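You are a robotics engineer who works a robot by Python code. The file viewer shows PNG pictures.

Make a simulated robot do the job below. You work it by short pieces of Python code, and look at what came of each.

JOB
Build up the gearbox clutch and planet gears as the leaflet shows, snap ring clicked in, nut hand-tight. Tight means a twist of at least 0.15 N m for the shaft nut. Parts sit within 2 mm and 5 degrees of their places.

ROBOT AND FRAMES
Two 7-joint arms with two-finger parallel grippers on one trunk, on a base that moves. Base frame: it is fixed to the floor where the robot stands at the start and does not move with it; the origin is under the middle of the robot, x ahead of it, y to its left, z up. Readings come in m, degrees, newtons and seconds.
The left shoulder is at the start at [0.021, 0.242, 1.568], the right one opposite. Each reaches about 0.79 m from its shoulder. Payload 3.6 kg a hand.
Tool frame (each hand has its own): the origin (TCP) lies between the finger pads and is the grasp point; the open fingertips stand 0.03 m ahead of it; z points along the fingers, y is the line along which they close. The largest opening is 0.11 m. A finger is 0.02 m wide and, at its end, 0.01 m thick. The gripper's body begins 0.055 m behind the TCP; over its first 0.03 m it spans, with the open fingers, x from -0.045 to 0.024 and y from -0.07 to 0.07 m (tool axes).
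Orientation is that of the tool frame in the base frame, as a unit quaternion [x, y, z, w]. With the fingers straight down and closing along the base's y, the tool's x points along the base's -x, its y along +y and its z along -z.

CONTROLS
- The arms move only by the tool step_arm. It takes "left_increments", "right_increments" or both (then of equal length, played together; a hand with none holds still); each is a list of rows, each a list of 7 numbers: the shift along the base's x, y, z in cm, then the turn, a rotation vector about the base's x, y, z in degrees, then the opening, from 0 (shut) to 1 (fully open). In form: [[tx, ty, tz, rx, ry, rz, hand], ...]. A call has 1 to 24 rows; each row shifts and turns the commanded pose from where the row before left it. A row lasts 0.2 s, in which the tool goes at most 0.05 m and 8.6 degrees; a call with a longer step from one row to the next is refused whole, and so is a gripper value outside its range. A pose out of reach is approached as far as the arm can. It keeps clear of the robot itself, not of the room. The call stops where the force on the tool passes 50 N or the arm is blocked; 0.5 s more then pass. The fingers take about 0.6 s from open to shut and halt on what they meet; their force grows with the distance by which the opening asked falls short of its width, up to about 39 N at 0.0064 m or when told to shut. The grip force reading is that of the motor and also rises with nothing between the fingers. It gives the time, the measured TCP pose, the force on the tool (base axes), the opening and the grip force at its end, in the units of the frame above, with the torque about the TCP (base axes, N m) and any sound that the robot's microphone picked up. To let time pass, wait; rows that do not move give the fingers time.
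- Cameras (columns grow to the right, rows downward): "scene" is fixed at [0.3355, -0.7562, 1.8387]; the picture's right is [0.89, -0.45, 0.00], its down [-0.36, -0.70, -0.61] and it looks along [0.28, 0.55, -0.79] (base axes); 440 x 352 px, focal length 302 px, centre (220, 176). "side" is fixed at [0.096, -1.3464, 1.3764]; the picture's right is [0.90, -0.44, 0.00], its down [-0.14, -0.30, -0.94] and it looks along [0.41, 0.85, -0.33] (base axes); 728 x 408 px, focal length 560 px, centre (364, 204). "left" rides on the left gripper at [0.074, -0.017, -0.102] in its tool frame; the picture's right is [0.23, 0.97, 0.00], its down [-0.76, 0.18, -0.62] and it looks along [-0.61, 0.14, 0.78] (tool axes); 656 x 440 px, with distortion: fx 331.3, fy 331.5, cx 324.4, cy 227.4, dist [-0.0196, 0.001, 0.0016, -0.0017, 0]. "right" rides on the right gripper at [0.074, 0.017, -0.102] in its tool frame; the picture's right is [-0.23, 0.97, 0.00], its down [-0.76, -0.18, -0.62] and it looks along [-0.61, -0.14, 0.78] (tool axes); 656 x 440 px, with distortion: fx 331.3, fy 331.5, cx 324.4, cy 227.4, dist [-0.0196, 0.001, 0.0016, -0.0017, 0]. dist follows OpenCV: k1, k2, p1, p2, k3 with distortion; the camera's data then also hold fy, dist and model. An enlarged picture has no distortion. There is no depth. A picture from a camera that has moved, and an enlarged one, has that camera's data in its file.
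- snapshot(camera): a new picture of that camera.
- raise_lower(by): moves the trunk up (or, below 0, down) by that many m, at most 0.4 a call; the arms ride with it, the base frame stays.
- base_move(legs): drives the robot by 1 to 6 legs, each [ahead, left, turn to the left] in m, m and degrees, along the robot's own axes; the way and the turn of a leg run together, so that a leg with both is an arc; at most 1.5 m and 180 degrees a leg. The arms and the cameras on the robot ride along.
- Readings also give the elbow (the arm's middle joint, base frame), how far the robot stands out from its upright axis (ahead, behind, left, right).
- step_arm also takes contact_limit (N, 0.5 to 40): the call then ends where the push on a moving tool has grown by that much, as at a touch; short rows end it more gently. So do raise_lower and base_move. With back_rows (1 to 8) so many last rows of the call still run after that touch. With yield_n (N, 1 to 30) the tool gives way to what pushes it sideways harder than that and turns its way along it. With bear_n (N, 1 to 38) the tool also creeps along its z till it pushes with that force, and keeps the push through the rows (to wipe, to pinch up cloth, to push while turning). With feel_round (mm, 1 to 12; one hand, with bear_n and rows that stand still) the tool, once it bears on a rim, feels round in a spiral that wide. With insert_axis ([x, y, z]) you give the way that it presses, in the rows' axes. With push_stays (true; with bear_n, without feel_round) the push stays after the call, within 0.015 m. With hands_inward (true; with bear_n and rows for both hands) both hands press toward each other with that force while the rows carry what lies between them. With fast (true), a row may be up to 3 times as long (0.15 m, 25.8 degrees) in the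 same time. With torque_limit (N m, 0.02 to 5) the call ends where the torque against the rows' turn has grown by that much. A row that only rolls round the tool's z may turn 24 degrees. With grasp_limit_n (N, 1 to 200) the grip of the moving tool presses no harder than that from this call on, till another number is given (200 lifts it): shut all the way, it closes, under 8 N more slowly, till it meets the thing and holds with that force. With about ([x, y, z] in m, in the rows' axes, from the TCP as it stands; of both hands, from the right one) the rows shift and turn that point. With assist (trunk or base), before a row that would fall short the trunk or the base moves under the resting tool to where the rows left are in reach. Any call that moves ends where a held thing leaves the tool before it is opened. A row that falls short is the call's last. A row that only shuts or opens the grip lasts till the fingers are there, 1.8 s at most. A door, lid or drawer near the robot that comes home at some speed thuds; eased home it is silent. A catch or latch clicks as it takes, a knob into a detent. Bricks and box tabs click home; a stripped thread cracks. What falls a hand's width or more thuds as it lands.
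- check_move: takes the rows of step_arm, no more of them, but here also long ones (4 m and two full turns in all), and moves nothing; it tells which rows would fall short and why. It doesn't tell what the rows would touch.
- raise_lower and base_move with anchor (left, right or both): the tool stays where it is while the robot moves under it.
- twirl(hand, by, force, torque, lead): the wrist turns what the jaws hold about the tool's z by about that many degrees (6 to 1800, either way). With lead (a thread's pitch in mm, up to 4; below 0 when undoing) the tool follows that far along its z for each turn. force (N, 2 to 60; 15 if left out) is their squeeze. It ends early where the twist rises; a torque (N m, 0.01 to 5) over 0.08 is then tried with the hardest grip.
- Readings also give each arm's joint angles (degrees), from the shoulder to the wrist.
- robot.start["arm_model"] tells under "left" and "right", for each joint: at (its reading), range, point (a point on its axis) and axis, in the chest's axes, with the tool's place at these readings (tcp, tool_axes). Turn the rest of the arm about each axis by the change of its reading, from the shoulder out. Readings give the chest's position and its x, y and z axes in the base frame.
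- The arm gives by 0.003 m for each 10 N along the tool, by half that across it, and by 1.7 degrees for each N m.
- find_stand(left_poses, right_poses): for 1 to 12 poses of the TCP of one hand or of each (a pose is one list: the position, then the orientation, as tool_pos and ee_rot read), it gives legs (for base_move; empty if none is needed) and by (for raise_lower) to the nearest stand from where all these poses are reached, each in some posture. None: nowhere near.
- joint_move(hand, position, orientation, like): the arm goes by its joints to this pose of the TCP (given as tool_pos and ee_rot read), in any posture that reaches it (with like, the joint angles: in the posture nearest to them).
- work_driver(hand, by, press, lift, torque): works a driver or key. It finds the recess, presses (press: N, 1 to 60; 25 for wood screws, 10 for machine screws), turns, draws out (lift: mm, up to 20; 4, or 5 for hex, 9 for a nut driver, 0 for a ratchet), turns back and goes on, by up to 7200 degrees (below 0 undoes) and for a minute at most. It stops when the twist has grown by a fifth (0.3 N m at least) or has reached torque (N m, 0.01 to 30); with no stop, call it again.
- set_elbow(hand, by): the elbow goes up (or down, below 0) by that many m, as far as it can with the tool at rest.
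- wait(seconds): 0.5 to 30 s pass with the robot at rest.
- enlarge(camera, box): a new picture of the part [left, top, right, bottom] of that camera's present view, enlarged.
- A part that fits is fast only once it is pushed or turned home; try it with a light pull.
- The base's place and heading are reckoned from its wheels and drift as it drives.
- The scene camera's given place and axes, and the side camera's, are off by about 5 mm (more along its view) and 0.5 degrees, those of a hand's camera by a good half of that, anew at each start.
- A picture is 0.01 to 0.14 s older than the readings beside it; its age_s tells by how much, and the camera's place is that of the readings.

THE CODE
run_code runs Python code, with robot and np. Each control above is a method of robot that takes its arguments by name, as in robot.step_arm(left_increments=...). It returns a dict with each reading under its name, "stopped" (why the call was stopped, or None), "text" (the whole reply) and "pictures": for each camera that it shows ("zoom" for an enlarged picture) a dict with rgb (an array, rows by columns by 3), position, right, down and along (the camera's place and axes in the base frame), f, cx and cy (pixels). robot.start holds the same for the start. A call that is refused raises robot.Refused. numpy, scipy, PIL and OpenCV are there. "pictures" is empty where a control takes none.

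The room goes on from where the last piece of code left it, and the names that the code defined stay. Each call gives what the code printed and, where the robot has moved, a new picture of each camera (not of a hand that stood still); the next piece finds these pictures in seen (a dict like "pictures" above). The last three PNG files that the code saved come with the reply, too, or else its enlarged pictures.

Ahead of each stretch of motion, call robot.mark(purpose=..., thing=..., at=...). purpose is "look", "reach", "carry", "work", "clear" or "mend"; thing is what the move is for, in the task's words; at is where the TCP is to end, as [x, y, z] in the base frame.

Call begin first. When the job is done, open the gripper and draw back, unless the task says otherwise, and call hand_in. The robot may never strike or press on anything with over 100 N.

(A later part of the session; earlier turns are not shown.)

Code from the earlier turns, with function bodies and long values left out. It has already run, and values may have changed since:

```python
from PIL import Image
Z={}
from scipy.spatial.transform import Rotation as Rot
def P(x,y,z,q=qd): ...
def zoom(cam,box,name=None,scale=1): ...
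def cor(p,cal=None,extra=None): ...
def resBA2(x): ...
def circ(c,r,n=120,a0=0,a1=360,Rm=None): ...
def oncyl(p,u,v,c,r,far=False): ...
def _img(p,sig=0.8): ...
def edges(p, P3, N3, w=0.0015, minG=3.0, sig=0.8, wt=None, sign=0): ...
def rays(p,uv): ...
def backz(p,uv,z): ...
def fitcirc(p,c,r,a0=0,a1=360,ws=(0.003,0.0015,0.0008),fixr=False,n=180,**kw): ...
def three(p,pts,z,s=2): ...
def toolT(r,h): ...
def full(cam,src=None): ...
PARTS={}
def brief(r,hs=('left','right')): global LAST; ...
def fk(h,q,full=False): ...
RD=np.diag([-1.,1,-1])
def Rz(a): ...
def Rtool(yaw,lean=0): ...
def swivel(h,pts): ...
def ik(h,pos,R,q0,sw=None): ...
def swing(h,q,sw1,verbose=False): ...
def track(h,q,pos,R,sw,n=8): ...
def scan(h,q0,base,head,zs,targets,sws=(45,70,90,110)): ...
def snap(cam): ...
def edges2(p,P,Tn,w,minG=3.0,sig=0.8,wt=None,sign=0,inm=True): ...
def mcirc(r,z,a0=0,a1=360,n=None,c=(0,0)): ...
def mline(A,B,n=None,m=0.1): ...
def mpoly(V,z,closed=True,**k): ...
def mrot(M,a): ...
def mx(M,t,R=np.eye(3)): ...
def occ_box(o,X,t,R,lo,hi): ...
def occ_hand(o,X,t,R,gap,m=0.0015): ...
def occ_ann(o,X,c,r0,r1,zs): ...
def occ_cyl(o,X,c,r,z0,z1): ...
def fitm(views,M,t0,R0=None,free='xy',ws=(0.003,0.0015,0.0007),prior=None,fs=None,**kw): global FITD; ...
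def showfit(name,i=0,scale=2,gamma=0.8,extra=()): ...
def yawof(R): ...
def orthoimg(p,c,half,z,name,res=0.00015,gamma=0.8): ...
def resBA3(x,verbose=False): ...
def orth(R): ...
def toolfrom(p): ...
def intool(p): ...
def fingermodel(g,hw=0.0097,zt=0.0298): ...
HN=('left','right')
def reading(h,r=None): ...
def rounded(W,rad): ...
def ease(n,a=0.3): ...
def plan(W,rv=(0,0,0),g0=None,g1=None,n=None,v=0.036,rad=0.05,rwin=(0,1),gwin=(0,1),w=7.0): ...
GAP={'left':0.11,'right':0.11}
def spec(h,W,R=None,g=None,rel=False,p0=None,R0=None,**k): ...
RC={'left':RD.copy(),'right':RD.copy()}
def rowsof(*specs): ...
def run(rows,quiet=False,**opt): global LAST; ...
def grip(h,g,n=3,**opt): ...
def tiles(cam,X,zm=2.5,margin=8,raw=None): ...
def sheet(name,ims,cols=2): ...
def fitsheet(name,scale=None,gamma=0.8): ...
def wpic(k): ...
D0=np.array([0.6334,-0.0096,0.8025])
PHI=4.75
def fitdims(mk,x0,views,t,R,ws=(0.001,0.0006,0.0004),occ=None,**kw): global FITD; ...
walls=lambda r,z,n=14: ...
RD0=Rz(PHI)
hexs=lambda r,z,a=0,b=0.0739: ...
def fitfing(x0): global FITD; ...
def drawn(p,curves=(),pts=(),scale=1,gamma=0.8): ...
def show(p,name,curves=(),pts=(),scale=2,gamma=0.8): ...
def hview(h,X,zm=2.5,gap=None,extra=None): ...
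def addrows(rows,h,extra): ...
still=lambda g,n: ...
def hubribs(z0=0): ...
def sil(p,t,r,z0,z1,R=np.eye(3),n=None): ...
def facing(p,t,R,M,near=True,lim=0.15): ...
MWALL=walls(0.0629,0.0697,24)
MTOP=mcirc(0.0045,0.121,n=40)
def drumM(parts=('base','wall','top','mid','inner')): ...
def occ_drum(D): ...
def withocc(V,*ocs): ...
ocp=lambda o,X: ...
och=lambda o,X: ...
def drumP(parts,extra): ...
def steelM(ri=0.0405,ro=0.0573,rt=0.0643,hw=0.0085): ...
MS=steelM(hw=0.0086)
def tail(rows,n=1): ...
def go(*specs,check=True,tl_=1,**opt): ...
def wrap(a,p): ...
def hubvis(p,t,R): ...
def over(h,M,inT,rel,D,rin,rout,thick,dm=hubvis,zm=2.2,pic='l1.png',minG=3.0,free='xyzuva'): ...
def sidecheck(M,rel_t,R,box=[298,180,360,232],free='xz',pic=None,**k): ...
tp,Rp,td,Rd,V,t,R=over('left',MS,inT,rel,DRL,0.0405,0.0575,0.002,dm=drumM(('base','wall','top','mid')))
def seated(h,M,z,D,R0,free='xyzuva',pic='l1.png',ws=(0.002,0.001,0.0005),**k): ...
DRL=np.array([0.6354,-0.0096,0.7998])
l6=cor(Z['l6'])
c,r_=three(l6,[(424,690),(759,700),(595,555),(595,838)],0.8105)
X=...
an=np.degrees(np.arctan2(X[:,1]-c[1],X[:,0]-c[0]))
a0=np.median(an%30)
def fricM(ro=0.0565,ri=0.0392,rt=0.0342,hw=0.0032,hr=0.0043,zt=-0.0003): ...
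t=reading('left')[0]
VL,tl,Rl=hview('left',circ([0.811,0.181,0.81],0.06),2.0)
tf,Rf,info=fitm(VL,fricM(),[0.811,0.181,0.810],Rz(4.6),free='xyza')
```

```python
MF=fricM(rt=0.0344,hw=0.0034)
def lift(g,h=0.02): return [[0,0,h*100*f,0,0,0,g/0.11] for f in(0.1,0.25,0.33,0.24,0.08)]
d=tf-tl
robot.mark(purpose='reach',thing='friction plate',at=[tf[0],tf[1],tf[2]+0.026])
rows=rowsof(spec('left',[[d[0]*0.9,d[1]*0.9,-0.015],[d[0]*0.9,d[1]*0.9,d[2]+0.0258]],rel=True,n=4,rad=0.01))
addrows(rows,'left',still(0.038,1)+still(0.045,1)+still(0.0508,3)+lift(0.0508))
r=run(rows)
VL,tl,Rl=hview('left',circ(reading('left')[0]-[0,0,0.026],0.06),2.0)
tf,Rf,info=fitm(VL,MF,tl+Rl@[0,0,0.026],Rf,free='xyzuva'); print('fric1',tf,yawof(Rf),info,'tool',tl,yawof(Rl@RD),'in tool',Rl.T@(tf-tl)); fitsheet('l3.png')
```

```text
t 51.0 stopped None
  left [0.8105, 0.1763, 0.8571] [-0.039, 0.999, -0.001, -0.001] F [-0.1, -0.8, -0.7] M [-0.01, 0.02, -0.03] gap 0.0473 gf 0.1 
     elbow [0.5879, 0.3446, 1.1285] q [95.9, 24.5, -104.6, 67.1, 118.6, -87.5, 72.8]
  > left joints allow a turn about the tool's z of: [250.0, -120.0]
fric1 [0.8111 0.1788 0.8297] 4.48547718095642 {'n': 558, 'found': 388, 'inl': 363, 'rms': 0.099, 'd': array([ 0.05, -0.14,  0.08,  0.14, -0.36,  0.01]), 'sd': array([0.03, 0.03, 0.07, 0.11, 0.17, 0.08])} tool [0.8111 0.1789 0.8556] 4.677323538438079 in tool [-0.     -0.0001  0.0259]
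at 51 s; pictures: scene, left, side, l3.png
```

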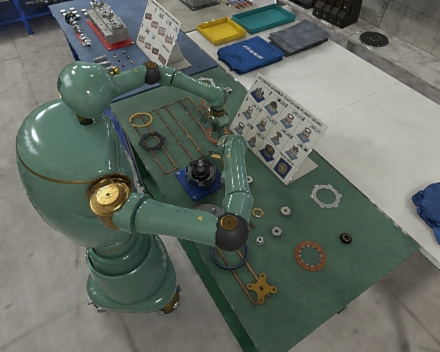

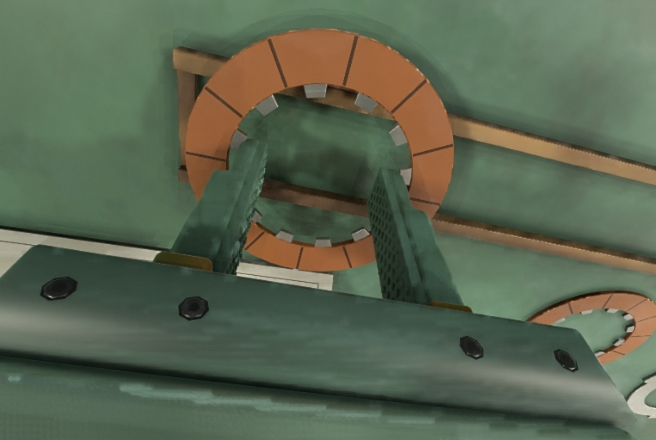

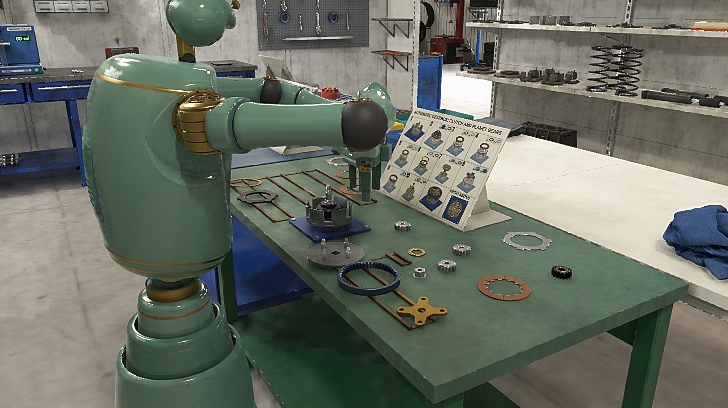

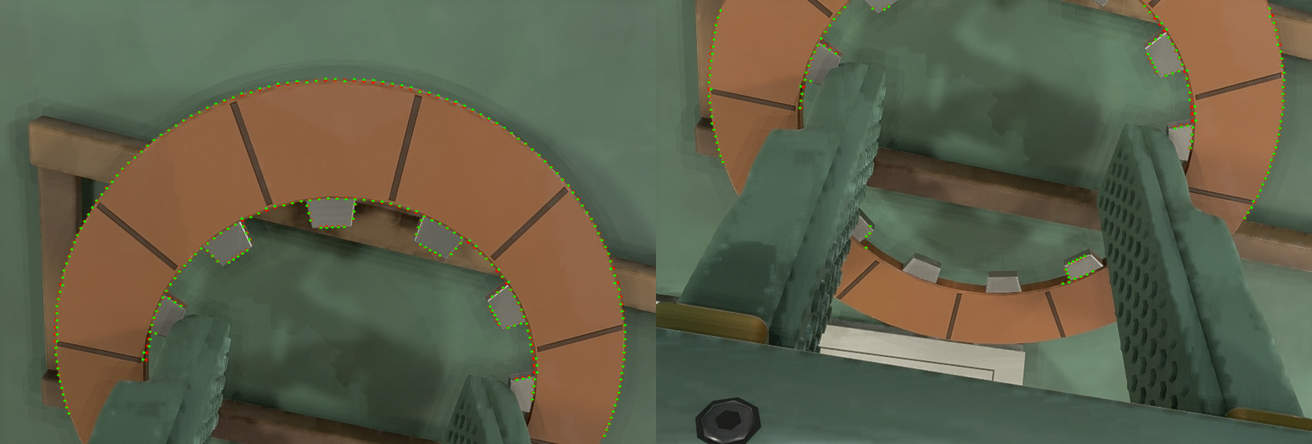

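```python
CMD={'left':np.array([0.8094,0.1779,0.8575])+[0.0007,0.0007,-0.0007],'right':reading('right')[0]}
_run=run
def run(rows,quiet=False,**opt):
    r=_run(rows,quiet,**opt)
    for k,v in rows.items():
        h=k.split('_')[0]
        if r['stopped'] is None and not any(o in opt for o in('bear_n','yield_n','about')): CMD[h]=CMD[h]+np.array(v,float)[:,:3].sum(0)/100
        else: CMD[h]=reading(h,r)[0]
    return r
def spec(h,W,R=None,g=None,rel=False,p0=None,R0=None,**k):
    t=CMD[h] if p0 is None else np.array(p0); Rr=RC[h] if R0 is None else R0
    W=np.atleast_2d(np.array(W,float)); W=np.vstack([t,W+t if rel else W])
    rv=np.zeros(3) if R is None else np.degrees(Rot.from_matrix(R@Rr.T).as_rotvec())
    return dict(h=h,W=W,rv=rv,g0=GAP[h],g1=GAP[h] if g is None else g,**k)
def blend(h,t,w=0.5):
    res=t-CMD[h]; print('residual',(res*1000).round(1)); return np.clip(res,-0.003,0.003)*w   # part of the offset that is expected to relax by itself
inT=Rl.T@(tf-tl); rel=yawof(Rf)-yawof(Rl@RD); yw=4.75-rel
tgt=DRL+[0,0,0.083]-Rtool(yw)@inT
robot.mark(purpose='carry',thing='friction plate',at=list(tgt))
r=go(spec('left',[[0.80,0.17,0.966],[tgt[0],tgt[1],0.966],tgt],R=Rtool(yw),rad=0.025,rwin=(0.1,0.8)))
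DM=drumM(('base','wall','top','mid'))
tp,Rp,td,Rd,V,t,R=over('left',MF,inT,rel,DRL,0.034,0.0567,0.003,dm=DM)
def ribtips():
    one=np.vstack([mline([0.0383,-0.0034,0.057],[0.0383,0.0034,0.057],n=4,m=0.2),mline([0.0345,-0.0034,0.057],[0.0383,-0.0034,0.057],n=3,m=0.2),mline([0.0345,0.0034,0.057],[0.0383,0.0034,0.057],n=3,m=0.2)])
    return np.vstack([mrot(one,30*k) for k in range(12)])
sp=cor(zoom('side',[312,196,346,222])); show(sp,'l2.png',[mx(ribtips(),D0,RD0)],gamma=0.5)
blend('left',t)
```

```text
t 54.7 stopped None
  left [0.6365, -0.0114, 0.9093] [-0.044, 0.999, 0.001, 0.001] F [0.6, 0.0, -1.2] M [0.0, 0.0, -0.02] gap 0.0473 gf 0.0 
     elbow [0.6046, 0.2613, 1.197] q [108.5, 8.5, -110.2, 100.4, 119.3, -83.2, 118.5]
  > left joints allow a turn about the tool's z of: [320.0, -90.0]
part [ 0.6347 -0.0113  0.8836] yaw 4.99 tilt [-0.33 -0.25] {'n': 1120, 'found': 291, 'inl': 267, 'rms': 0.098, 'd': array([ 0.04,  0.11,  0.05,  0.15, -0.22,  0.08]), 'sd': array([0.03, 0.03, 0.09, 0.14, 0.18, 0.09])} in tool [-0.0001 -0.      0.0259]
drum [ 0.6345 -0.0105  0.8004] yaw 4.68 {'n': 1132, 'found': 207, 'inl': 189, 'rms': 0.104, 'd': array([-0.89, -0.95,  0.65,  0.  ,  0.  , -0.07]), 'sd': array([0.04, 0.03, 0.07, 0.05])}
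part - drum [ 0.22 -0.74 83.17] yaw diff 0.31
residual [-0.8 -1.8  0.8]
at 55 s; pictures: scene, left, side, l1.png, l2.png
```

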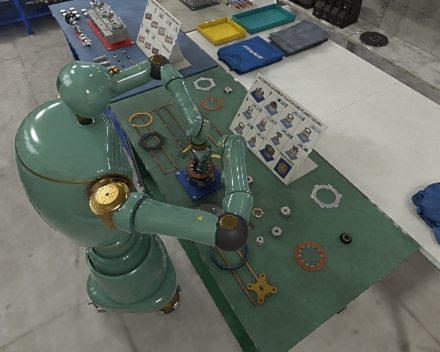

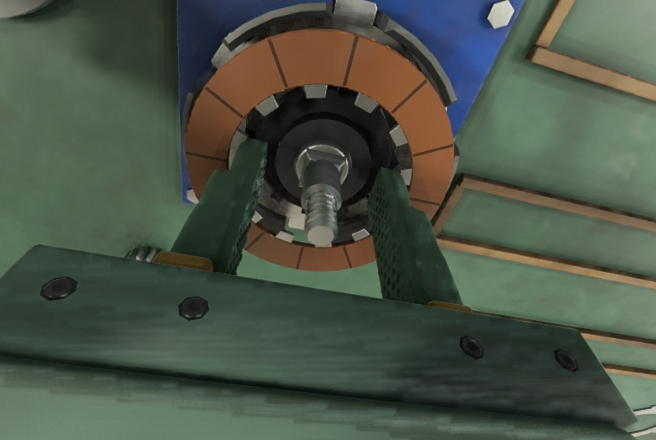

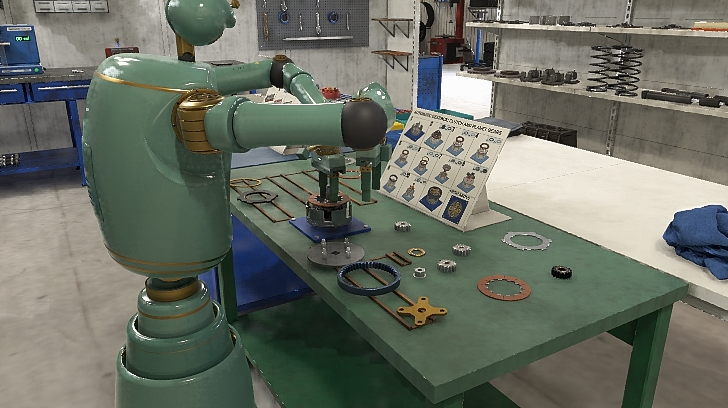

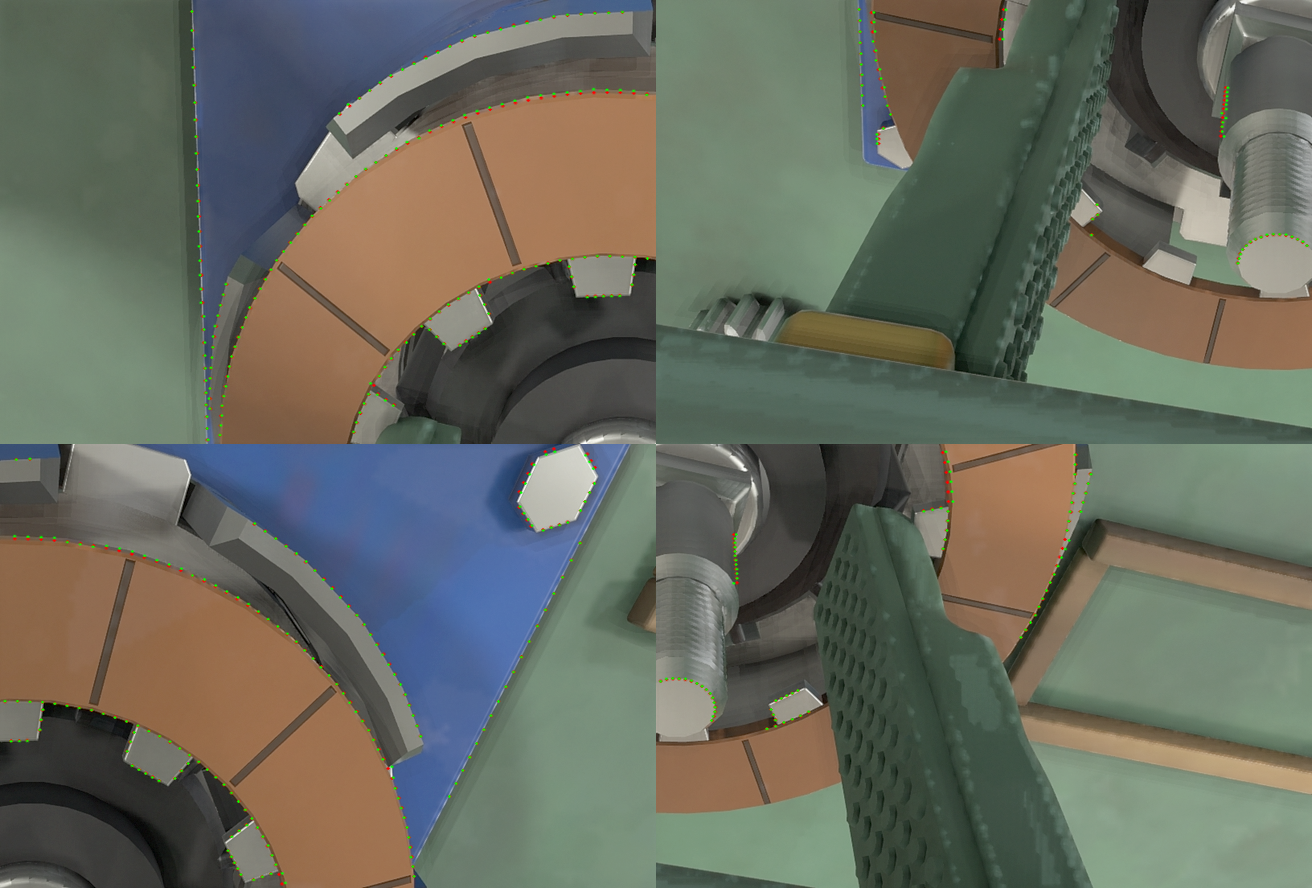

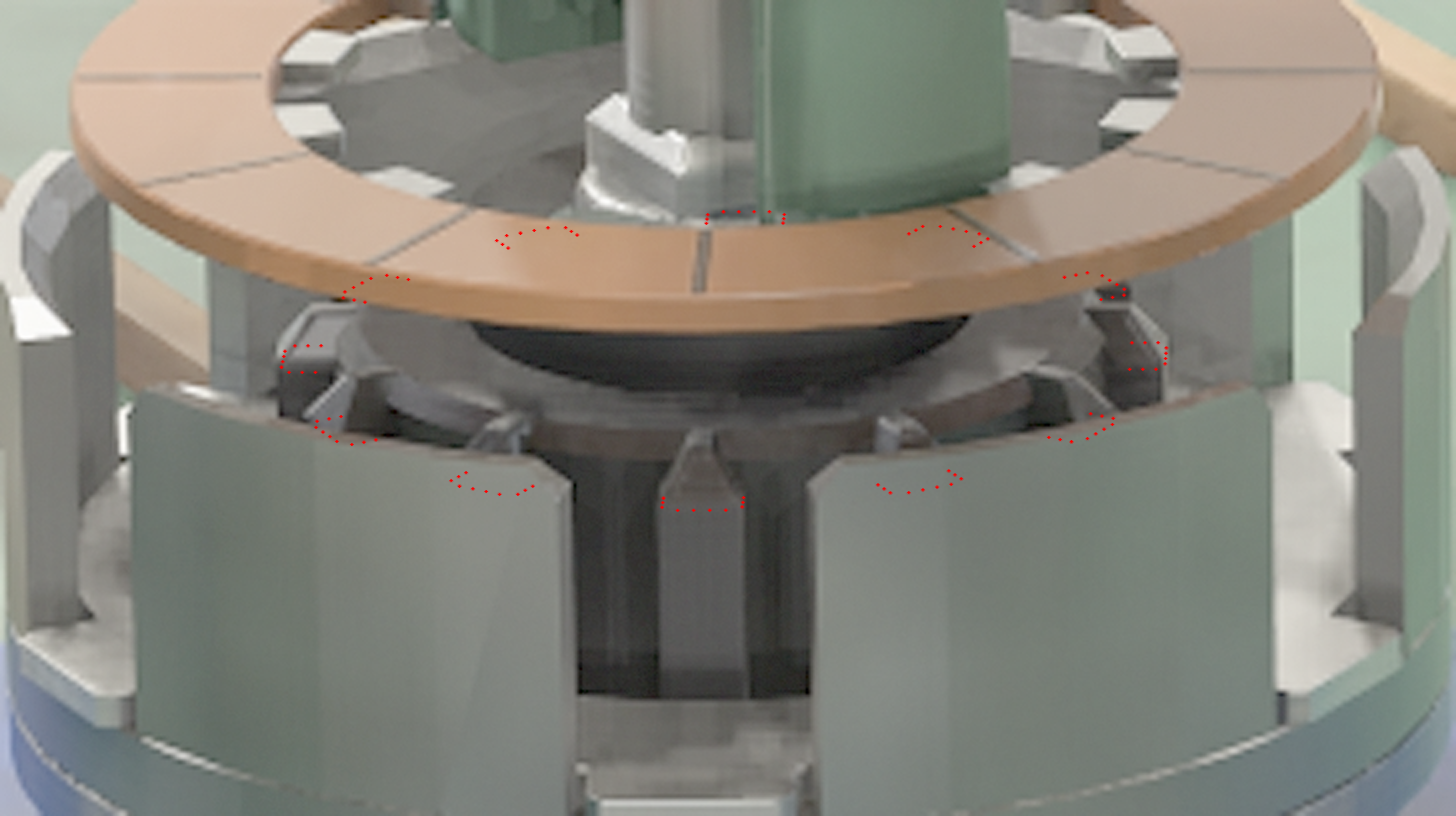

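```python
robot.mark(purpose='carry',thing='friction plate',at=list(t+[0,0.0007,-0.016]))
r=run(rowsof(spec('left',[[-0.0003,0.0004,-0.004],[-0.0003,0.0004,-0.0156]],rel=True,n=5,rad=0.003)),contact_limit=4)
tp,Rp,td,Rd,V,t,R=over('left',MF,inT,rel,DRL,0.034,0.0567,0.003,dm=DM,pic=None)
if abs(tp[2]-td[2]-0.0672)<0.002:
    robot.mark(purpose='clear',thing='friction plate',at=list(reading('left')[0]))
    r=grip('left',0.0448,3)
    seated('left',MF,0.044,td,RD0)
zoom('side',[298,180,360,232],'l2.png',2);
```

```text
t 56.1 stopped None
  left [0.6349, -0.0091, 0.894] [-0.044, 0.999, 0.001, 0.001] F [-0.7, -0.8, -0.8] M [0.01, -0.05, -0.01] gap 0.0473 gf 0.1 
     elbow [0.6072, 0.2577, 1.182] q [106.8, 8.5, -111.1, 100.1, 116.9, -82.0, 118.3]
  > left joints allow a turn about the tool's z of: [310.0, -90.0]
part [ 0.6355 -0.008   0.8667] yaw 4.99 tilt [-0.32 -0.18] {'n': 1116, 'found': 283, 'inl': 267, 'rms': 0.076, 'd': array([ 0.09,  0.12, -0.  ,  0.09, -0.2 ,  0.04]), 'sd': array([0.03, 0.03, 0.08, 0.13, 0.17, 0.09])} in tool [-0.0001 -0.      0.0259]
drum [ 0.6354 -0.0093  0.799 ] yaw 4.67 {'n': 1040, 'found': 176, 'inl': 161, 'rms': 0.102, 'd': array([ 0.01,  0.26, -0.84,  0.  ,  0.  , -0.08]), 'sd': array([0.04, 0.03, 0.07, 0.05])}
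part - drum [ 0.07  1.3  67.71] yaw diff 0.32
t 57.6 stopped None
  left [0.6353, -0.0083, 0.8929] [-0.044, 0.999, 0.001, 0.0] F [-0.8, 0.1, -0.3] M [0.0, -0.02, 0.01] gap 0.0451 gf 0.0 
     elbow [0.6072, 0.2577, 1.182] q [106.7, 8.5, -111.0, 99.8, 117.1, -82.1, 118.0]
  > left joints allow a turn about the tool's z of: [310.0, -90.0]
drum [ 0.6368 -0.0092  0.8009] 4.844325732446999 {'n': 678, 'found': 328, 'inl': 199, 'rms': 0.158, 'd': array([1.34, 0.18, 1.92, 0.  , 0.  , 0.09]), 'sd': array([0.06, 0.03, 0.08, 0.08])}
part - drum [-2.11 -0.41 43.41] yaw 0.36 {'n': 416, 'found': 291, 'inl': 273, 'rms': 0.112, 'd': array([-2.11, -0.41, -0.59, -0.09, -0.17,  0.45]), 'sd': array([0.03, 0.04, 0.07, 0.12, 0.15, 0.1 ])}
at 58 s; pictures: scene, left, side, l1.png, l2.png
```

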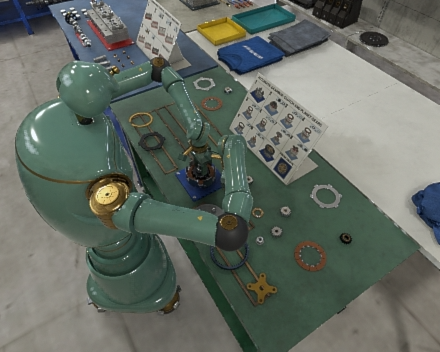

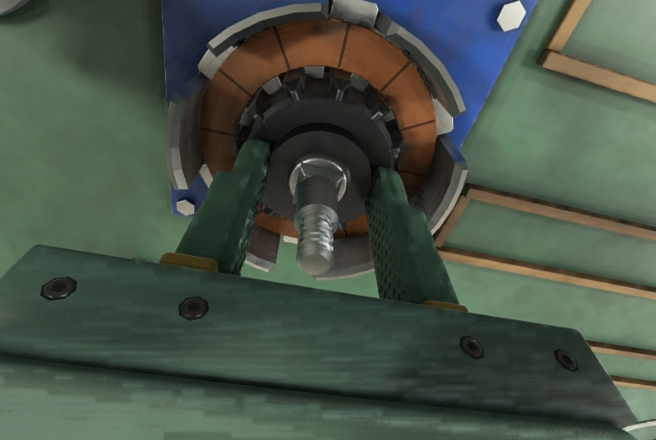

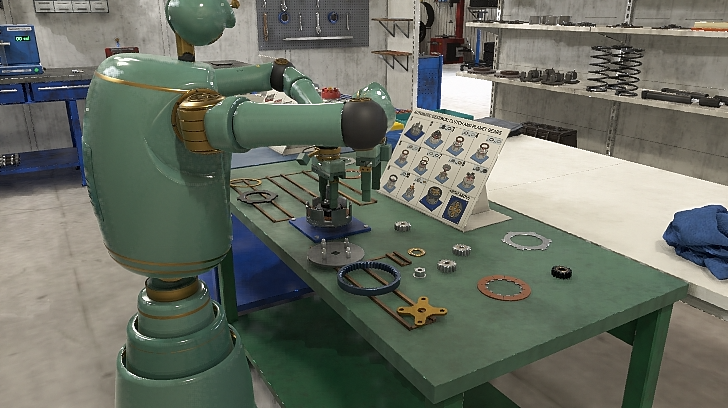

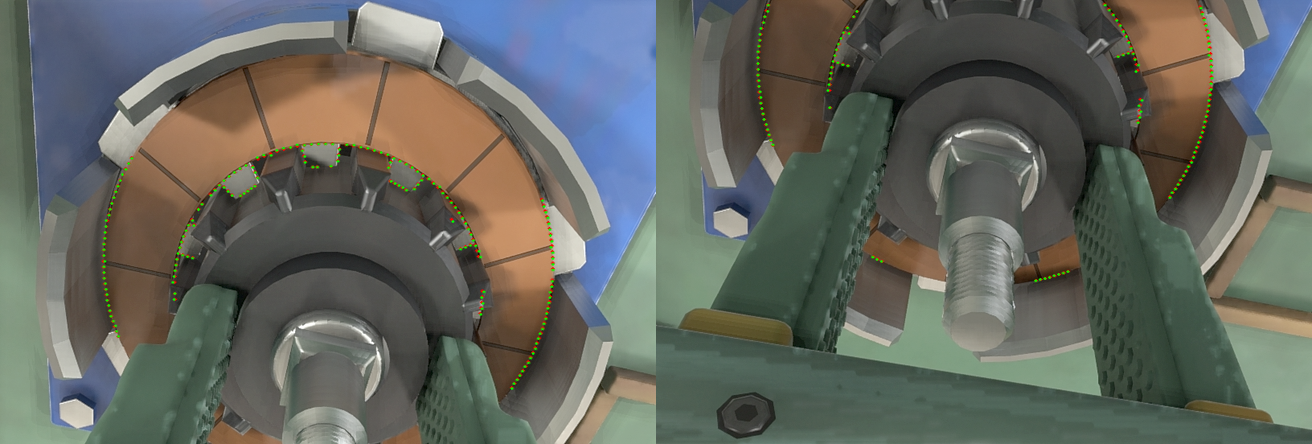

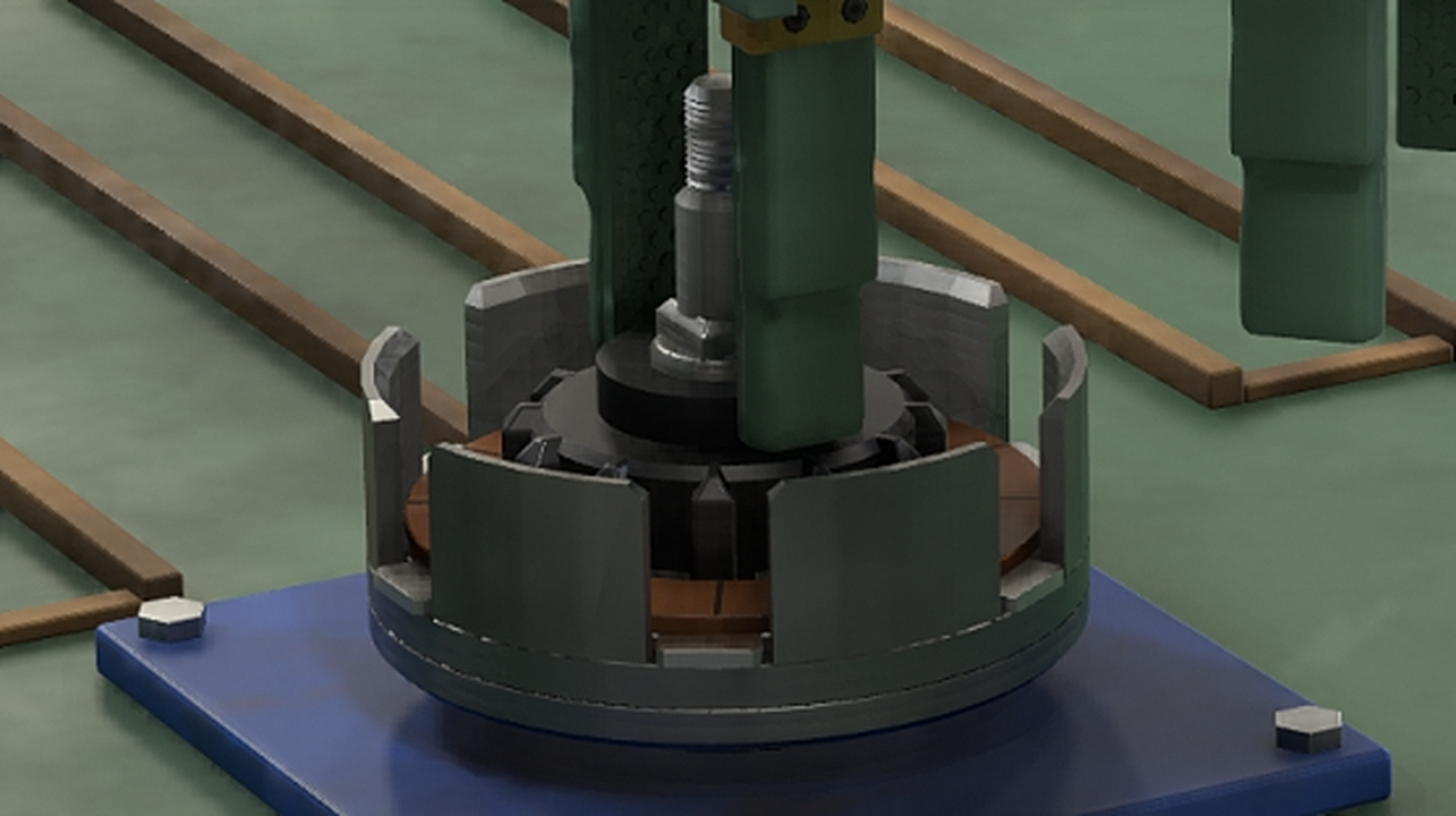

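```python
c4=cor(Z['c4']); c3=cor(Z['c3']); s6=cor(Z['s6']); s5=cor(Z['s5'])
def searchyaw(views,M,c,period,step=2,**k):
    best=None
    for a in np.arange(0,period,step):
        n=0
        for p,oc in views:
            Wd=mx(M,c,Rz(a)); I,m,nn=edges2(p,Wd[:,:3],Wd[:,3:],k.get('w',0.0006),minG=k.get('minG',6)); n+=len(I)
        if best is None or n>best[0]: best=(n,a)
    return best[1]
FAR={}
for nm,vw,M,per,z in [('steel3',[c4,s6],MS,60,0.8055),('fric3',[c4,s6],MF,30,0.8055),('steel2',[c3,s5],MS,60,0.8055),('fric2',[c3,s5],MF,30,0.8055)]:
    vw=[(p,None) for p in vw]; c=PARTS[nm].copy()+[-0.0015,-0.001,0]; c[2]=z
    Mc=mcirc(0.0405,0) if M is MS else mcirc(0.0565,0)
    c,_,info=fitm(vw[:1],Mc,c,free='xy',ws=(0.005,0.003,0.001)); a=searchyaw(vw[:1],M,c,per,1)
    c,R,info=fitm(vw[:1],M,c,Rz(a),free='xya',ws=(0.0015,0.0008)); FAR[nm]=(c,yawof(R)); print(nm,c,yawof(R),info)
    c2_,R,info=fitm(vw,M,c,R,free='xyza',ws=(0.002,0.0008)); print('   both',c2_,yawof(R),info['inl'])
def chest(base,head,low):
    bow=np.interp(low,[0,0.27,0.40,0.7],[0.1,4.0,9.8,23.2]); 
    return np.array([base[0],base[1],1.5675-low*1.015])+Rz(head)@[0.355*np.sin(np.radians(bow)),0,0],Rz(head)@Rot.from_euler('y',bow,degrees=True).as_matrix()
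def scan(h,q0,ch,targets,sws=(95,)):
    cp,cR=ch
    for sw in sws:
        q=np.array(q0,float)
        for nm,pos,yaw,*ln in targets:
            q,e,pts=track(h,q,cR.T@(np.array(pos)-cp),cR.T@Rtool(yaw,*ln),sw)
            print(sw,nm,np.round(q).astype(int),'err %.3f'%e,'elbow',np.round(cR@pts[3]+cp,2),'sh',np.round(cR@pts[1]+cp,2))
for h in HN: print(h,swivel(h,fk(h,LAST[h+'_joint angles'],True)[2]))
scan('right',LAST['right_joint angles'],chest((0.228,-0.28),48,0.51),[('park',(0.69,-0.09,0.98),7),('steel3 hi',(1.058,-0.323,0.88),-30),('steel3',(1.058,-0.323,0.83),-30),('drum hi',(0.635,-0.009,0.966),0),('drum',(0.635,-0.009,0.89),0),('fric3',(0.838,-0.504,0.83),-40)])
scan('left',LAST['left_joint angles'],chest((0.215,0),0,0.51),[('park',(0.62,0.24,0.98),0)])
q=lambda yaw,ln=0:list(Rot.from_matrix(Rtool(yaw,ln)).as_quat())
print(robot.find_stand(right_poses=[P(1.058,-0.323,0.83,q(-30)),P(0.635,-0.009,0.9,q(0)),P(0.838,-0.504,0.83,q(-40))])['text'])
```

```text
steel3 [ 1.0555 -0.3238  0.8055] 34.024071613274984 {'n': 452, 'found': 452, 'inl': 275, 'rms': 0.158, 'd': array([ 0.05, -0.  ,  0.  ,  0.  ,  0.  ,  0.02]), 'sd': array([0.04, 0.04, 0.08])}
   both [ 1.0565 -0.3229  0.8037] 34.262400890340146 576
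fric3 [ 0.8364 -0.5043  0.8055] 19.288006287771683 {'n': 532, 'found': 532, 'inl': 318, 'rms': 0.162, 'd': array([-0.06, -0.1 ,  0.  ,  0.  ,  0.  ,  1.29]), 'sd': array([0.04, 0.03, 0.11])}
   both [ 0.8365 -0.504   0.8046] 19.344773635908812 720
steel2 [0.9385 0.6086 0.8055] 21.999191012388117 {'n': 452, 'found': 452, 'inl': 299, 'rms': 0.162, 'd': array([-0.03, -0.1 ,  0.  ,  0.  ,  0.  , -0.  ]), 'sd': array([0.05, 0.05, 0.1 ])}
   both [0.9384 0.6092 0.8051] 21.96519982864519 647
fric2 [0.899  0.4292 0.8055] 22.236252634853738 {'n': 532, 'found': 531, 'inl': 396, 'rms': 0.144, 'd': array([ 0.03, -0.08,  0.  ,  0.  ,  0.  ,  0.24]), 'sd': array([0.04, 0.04, 0.12])}
   both [0.899  0.4296 0.8053] 22.270504499737196 812
left 114.49695869255505
right 94.24437328318542
95 park [ 128   51  -94  117 -111  119 -113] err 0.000 elbow [ 0.78 -0.36  1.13] sh [ 0.48 -0.36  1.05]
95 steel3 hi [ 122   63 -119   43 -108  104 -157] err 0.000 elbow [ 0.79 -0.42  1.08] sh [ 0.48 -0.36  1.05]
95 steel3 [ 112   64 -112   43 -107   98 -154] err 0.000 elbow [ 0.79 -0.42  1.05] sh [ 0.48 -0.36  1.05]
95 drum hi [ 116   34  -84  108 -119  123  -98] err 0.000 elbow [ 0.77 -0.26  1.1 ] sh [ 0.48 -0.36  1.05]
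95 drum [ 109   35  -88  112 -123  113  -92] err 0.000 elbow [ 0.78 -0.26  1.06] sh [ 0.48 -0.36  1.05]
95 fric3 [  81  123  -84  112 -108   86 -128] err 0.000 elbow [ 0.6  -0.64  1.11] sh [ 0.48 -0.36  1.05]
95 park [ 136   59  -99  127  152 -116  106] err 0.000 elbow [0.49 0.49 1.14] sh [0.32 0.24 1.05]
legs: [[0.0, -0.225, 0.0], [0.0, 0.0, 60.0]]
by: -0.2
at 58 s; pictures: scene, side
```

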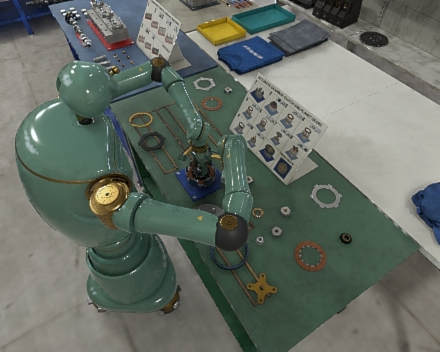

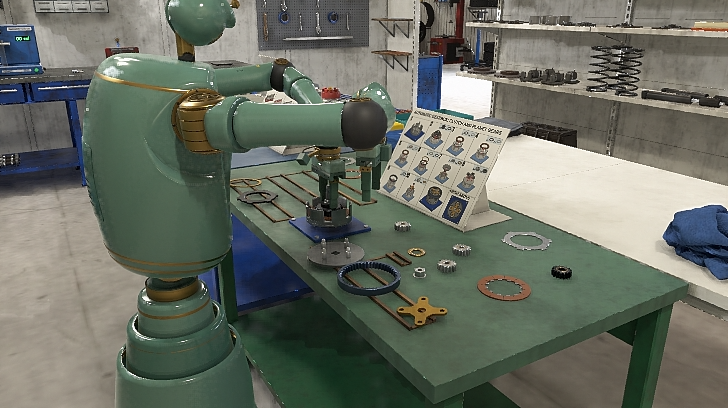

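```python
robot.mark(purpose='clear',thing='friction plate',at=[0.63,0.22,0.98])
t=CMD['left']
r=go(spec('left',[[t[0],t[1],0.975],[0.63,0.22,0.98]],g=0.048,R=Rtool(0),rad=0.025,gwin=(0.3,0.6),rwin=(0.3,1)),tl_=0)
robot.mark(purpose='reach',thing='steel plate',at=[0.676,-0.065,0.978])
r=robot.raise_lower(by=-0.11,anchor='both'); brief(r); print(r['chest position'],r['chest axes'],r['trunk travel left (down, up)'])
```

```text
t 60.4 stopped None
  left [0.6292, 0.2197, 0.9812] [-0.001, 1.0, -0.001, -0.003] F [0.0, -0.8, -0.2] M [-0.05, -0.02, -0.01] gap 0.0481 gf 0.1 
     elbow [0.4973, 0.4741, 1.2229] q [120.3, 52.2, -111.5, 122.9, 126.5, -94.6, 96.2]
  > left joints allow a turn about the tool's z of: [310.0, -90.0]
t 62.7 stopped None
  left [0.6285, 0.2184, 0.9825] [0.0, 1.0, 0.0, 0.0] F [-0.2, 0.0, 0.2] M [0.0, 0.0, 0.02] gap 0.0481 gf 0.0 
     elbow [0.5032, 0.4808, 1.1601] q [143.7, 54.7, -105.5, 127.1, 150.5, -109.1, 104.6]
  right [0.6628, -0.2085, 0.9794] [0.348, 0.937, -0.001, 0.001] F [-0.5, 0.5, 0.6] M [-0.04, -0.02, 0.0] gap 0.0837 gf 0.2 
     elbow [0.5463, -0.4683, 1.1157] q [125.2, 50.8, -87.1, 119.6, -114.1, 122.8, -111.3]
[0.3165, -0.0013, 1.053] [[0.9561, -0.0009, -0.2931], [0.0009, 1.0, 0.0], [0.2931, -0.0002, 0.9561]] [-0.163, 0.6]
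at 63 s; pictures: scene, left, side
```

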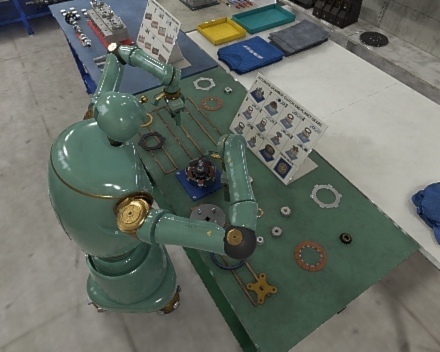

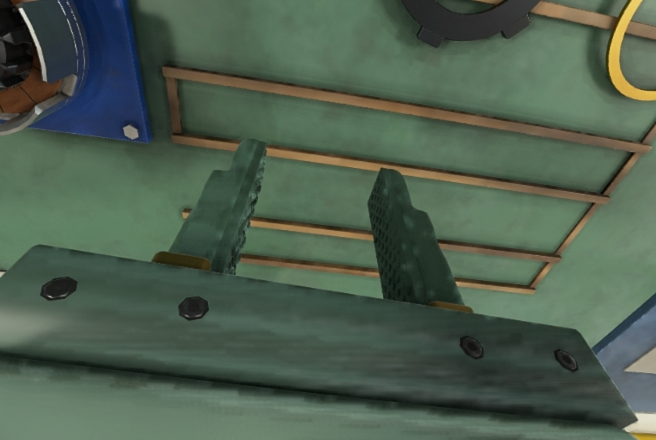

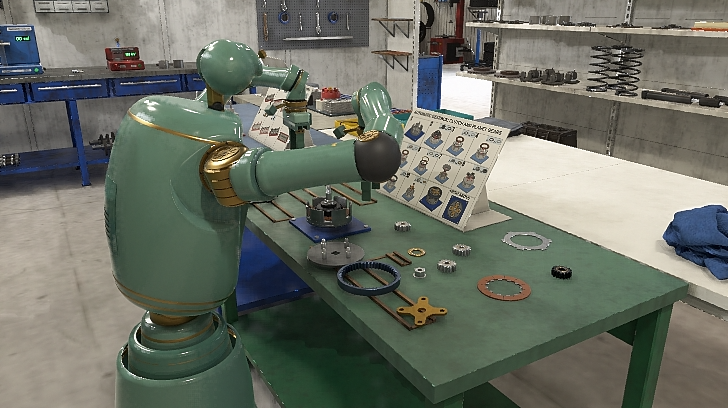

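```python
def arc(x,y,head):
    X,Y,H=LAST['robot x, y, heading']; th=head-H; d=Rz(-(H+th/2))@[x-X,y-Y,0]; k=np.sinc(th/360)
    return [float(d[0]/k),float(d[1]/k),float(th)]
def resync(turn=0):
    for h in HN:
        CMD[h]=reading(h)[0]; RC[h]=Rtool(yawof(reading(h)[1]@RD)) if abs(RC[h][2,2])>0.9999 else reading(h)[1]
def chest(base,head,low):
    bow=np.interp(low,[0,0.27,0.40,0.51,0.62],[0.1,4.0,9.8,17.0,25]); 
    return np.array([base[0],base[1],1.5675-low*1.012])+Rz(head)@[0.35*np.sin(np.radians(bow)),0,0],Rz(head)@Rot.from_euler('y',bow,degrees=True).as_matrix()
print(LAST['robot x, y, heading']); leg=arc(0.225,-0.27,47); print(leg)
robot.mark(purpose='reach',thing='steel plate',at=[0.68,-0.085,0.98])
r=robot.base_move(legs=[leg]); brief(r); print(r['robot x, y, heading'],r['chest position']); resync()
```

```text
[0.2153, 0.0005, -0.0]
[-0.10179634417969238, -0.259137308861536, 47.0]
t 65.1 stopped None
  left [0.3393, 0.1849, 0.9819] [-0.409, 0.913, 0.001, 0.0] F [0.1, 0.3, -0.2] M [0.02, 0.01, 0.01] gap 0.0481 gf 0.0 
     elbow [0.0627, 0.2673, 1.1633] q [143.6, 54.8, -105.5, 127.1, 150.4, -109.1, 104.6]
  right [0.6826, -0.0731, 0.9779] [-0.064, 0.998, -0.001, 0.0] F [-0.2, -0.4, -0.2] M [-0.03, 0.03, -0.01] gap 0.0837 gf 0.0 
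     elbow [0.7916, -0.3366, 1.1174] q [125.1, 50.8, -87.1, 119.6, -114.1, 122.8, -111.3]
[0.2241, -0.2716, 47.9] [0.2946, -0.1941, 1.0531]
at 65 s; pictures: scene, right, left, side
```

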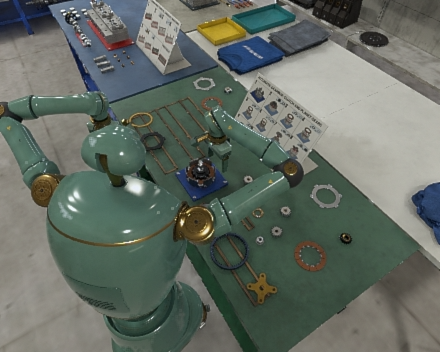

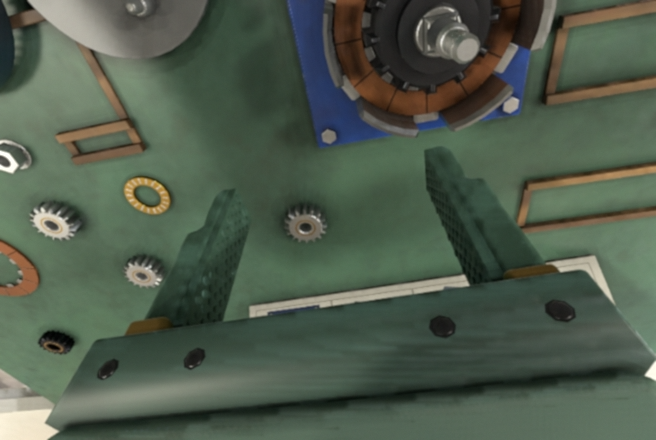

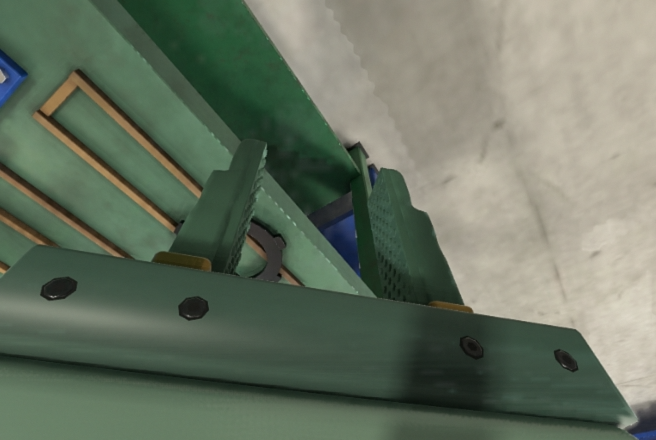

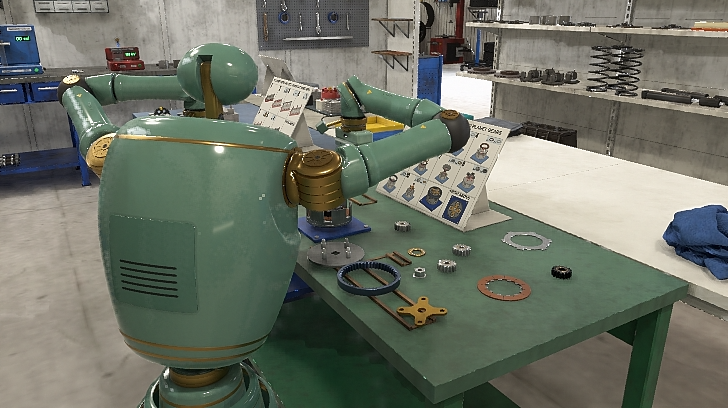

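```python
def locate(h,D,yaw=PHI,M=None,rng=0.016,extra=(),zm=2.0):
    V,t,R=hview(h,circ(D+[0,0,0.03],0.12),zm); M=M or drumM(('base','wall','top','inner'))
    V=withocc(V,occ_drum(D),*extra); best=None
    for dx in np.arange(-rng,rng+1e-6,0.002):
        for dy in np.arange(-rng,rng+1e-6,0.002):
            n=0
            for p,oc in V:
                Wd=mx(np.vstack([hexs(0.0067,0.0137),MTOP[::2],MWALL[::3]]),D+[dx,dy,0],Rz(yaw)); I,m,nn=edges2(p,Wd[:,:3],Wd[:,3:],0.001,minG=15); n+=len(I)
            if best is None or n>best[0]: best=(n,dx,dy)
    td,Rd,info=fitm(V,M,D+[best[1],best[2],0],Rz(yaw),free='xyza',ws=(0.003,0.0015,0.0008,0.0005),minG=4); print('drum',td,yawof(Rd),info,best)
    return td,yawof(Rd)
DC,PH=locate('right',DRL,rng=0.008); fitsheet('l1.png')
def w2r(X): return Rz(PH-PHI)@(np.array(X)-D0)+DC
s3r=w2r(FAR['steel3'][0]); print(s3r,w2r(FAR['fric3'][0]))
```

```text
drum [ 0.6353 -0.0097  0.8004] 5.041516042518885 {'n': 1114, 'found': 374, 'inl': 330, 'rms': 0.106, 'd': array([-0.11, -0.08,  0.58,  0.  ,  0.  ,  0.29]), 'sd': array([0.05, 0.04, 0.1 , 0.04])} (98, np.float64(0.0), np.float64(0.0))
[ 1.059  -0.3217  0.8034] [ 0.8408 -0.5034  0.8034]
at 65 s; pictures: l1.png
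```

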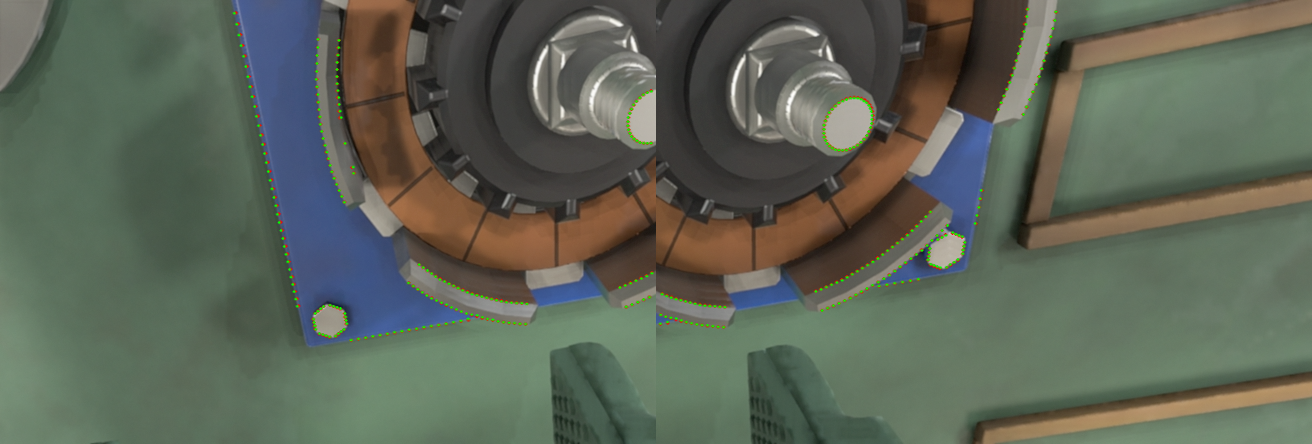

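```python
robot.mark(purpose='reach',thing='steel plate',at=[s3r[0],s3r[1],0.862])
r=go(spec('right',[[0.86,-0.30,0.955],[s3r[0],s3r[1],0.905],[s3r[0],s3r[1],0.862]],R=Rtool(-30),g=0.050,rad=0.08))
V,t,R=hview('right',circ(s3r,0.068),2.0)
tp,Rp,info=fitm(V,MS,s3r,Rz(34.3),free='xyza',ws=(0.005,0.003,0.0015,0.0007)); print('steel3',tp,yawof(Rp),info,'tool',t,yawof(R@RD),'in tool',R.T@(tp-t)); fitsheet('l1.png'); blend('right',t)
```

```text
t 69.5 stopped None
  right [1.0568, -0.3217, 0.8625] [0.26, 0.966, -0.003, 0.0] F [-0.9, -0.2, -0.2] M [-0.02, 0.0, -0.05] gap 0.0499 gf 0.0 
     elbow [0.788, -0.4268, 1.0592] q [113.1, 69.3, -99.3, 48.7, -120.8, 108.1, -157.1]
  > right joints allow a turn about the tool's z of: [340.0, -10.0]
steel3 [ 1.06   -0.3217  0.802 ] 34.819098553676724 {'n': 708, 'found': 470, 'inl': 405, 'rms': 0.134, 'd': array([ 0.97,  0.02, -1.36,  0.  ,  0.  ,  0.52]), 'sd': array([0.04, 0.03, 0.07, 0.06])} tool [ 1.0575 -0.3217  0.8619] -30.21343721340467 in tool [-0.0021  0.0017  0.0599]
residual [-1.5  0.  -0.1]
at 70 s; pictures: scene, right, side, l1.png
```

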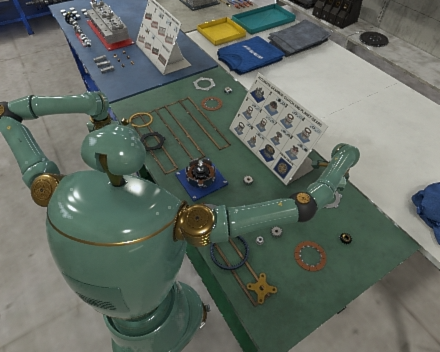

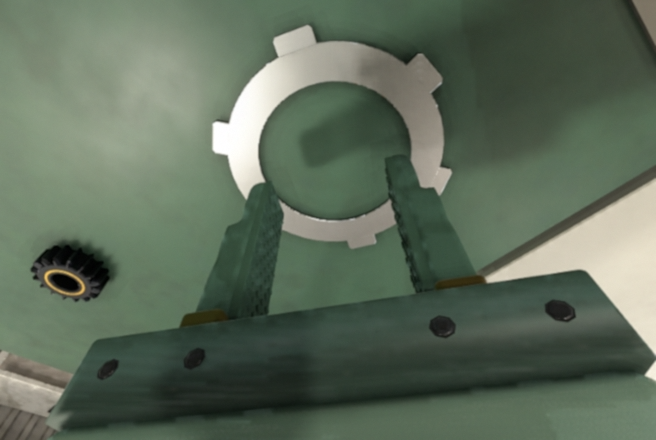

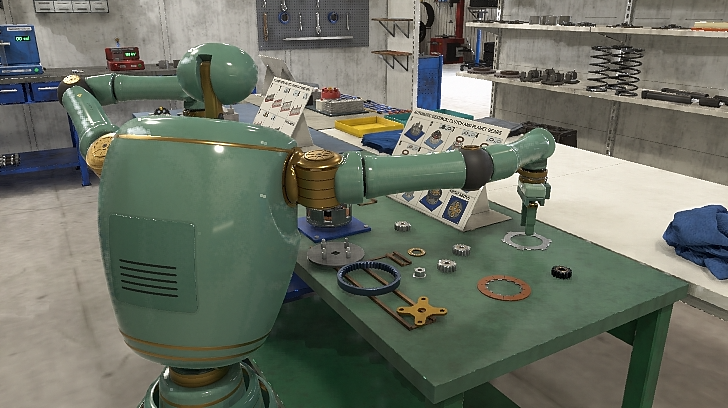

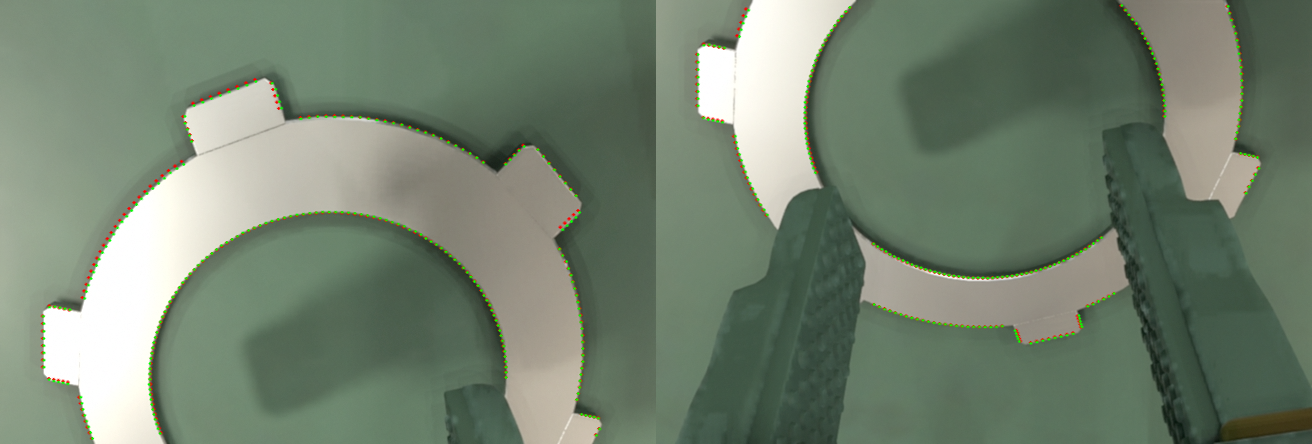

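```python
def descend(h,dxy,dz,slow=0.004,step=0.001,v=0.005,rv=(0,0,0),g=None):
    g=GAP[h] if g is None else g
    fast=-dz-slow; n=max(2,int(np.ceil(fast/v))); rows=[]; m=min(n,3)
    for i in range(n): rows.append([dxy[0]*100/m*(i<m),dxy[1]*100/m*(i<m),-fast*100/n]+[a/m*(i<m) for a in rv]+[g/0.11])
    k=int(np.ceil(slow/step)); rows+=[[0,0,-slow*100/k,0,0,0,g/0.11]]*k
    return {h+'_increments':rows}
d=tp-t
robot.mark(purpose='reach',thing='steel plate',at=[tp[0],tp[1],0.8293])
r=run(descend('right',[d[0]-0.001,d[1]],-0.0345,slow=0.005),contact_limit=3)
V,t,R=hview('right',circ(tp,0.068),2.0)
tp,Rp,info=fitm(V,MS,tp,Rp,free='xyza',ws=(0.003,0.0015,0.0007)); print('steel3',tp,yawof(Rp),info,'tool',t,yawof(R@RD),'in tool',R.T@(tp-t))
zoom('side',[500,215,556,255],'l2.png',2);
```

```text
t 72.3 stopped stopped in row 11 (right hand): the force on the tool changed by as much as was asked; the commanded pose now lies on the row's line, as far along as the tool got
  right [1.059, -0.3232, 0.8306] [0.26, 0.966, -0.002, -0.001] F [-0.3, -1.2, 0.6] M [0.01, -0.01, 0.02] gap 0.0499 gf 0.1 
     elbow [0.7889, -0.4237, 1.0441] q [107.5, 68.4, -97.8, 46.8, -117.0, 102.6, -155.6]
  > right joints allow a turn about the tool's z of: [330.0, -10.0]
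  > stopped in row 11 (right hand): the force on the tool changed by as much as was asked; the commanded pose now lies on the row's line, as far along as the tool got
steel3 [ 1.0594 -0.3218  0.8023] 34.73985090054984 {'n': 584, 'found': 416, 'inl': 312, 'rms': 0.135, 'd': array([-0.6 , -0.08,  0.29,  0.  ,  0.  , -0.08]), 'sd': array([0.04, 0.03, 0.06, 0.06])} tool [ 1.0592 -0.3223  0.831 ] -30.222380293738567 in tool [0.0002 0.0006 0.0287]
at 72 s; pictures: scene, right, side, l2.png
```

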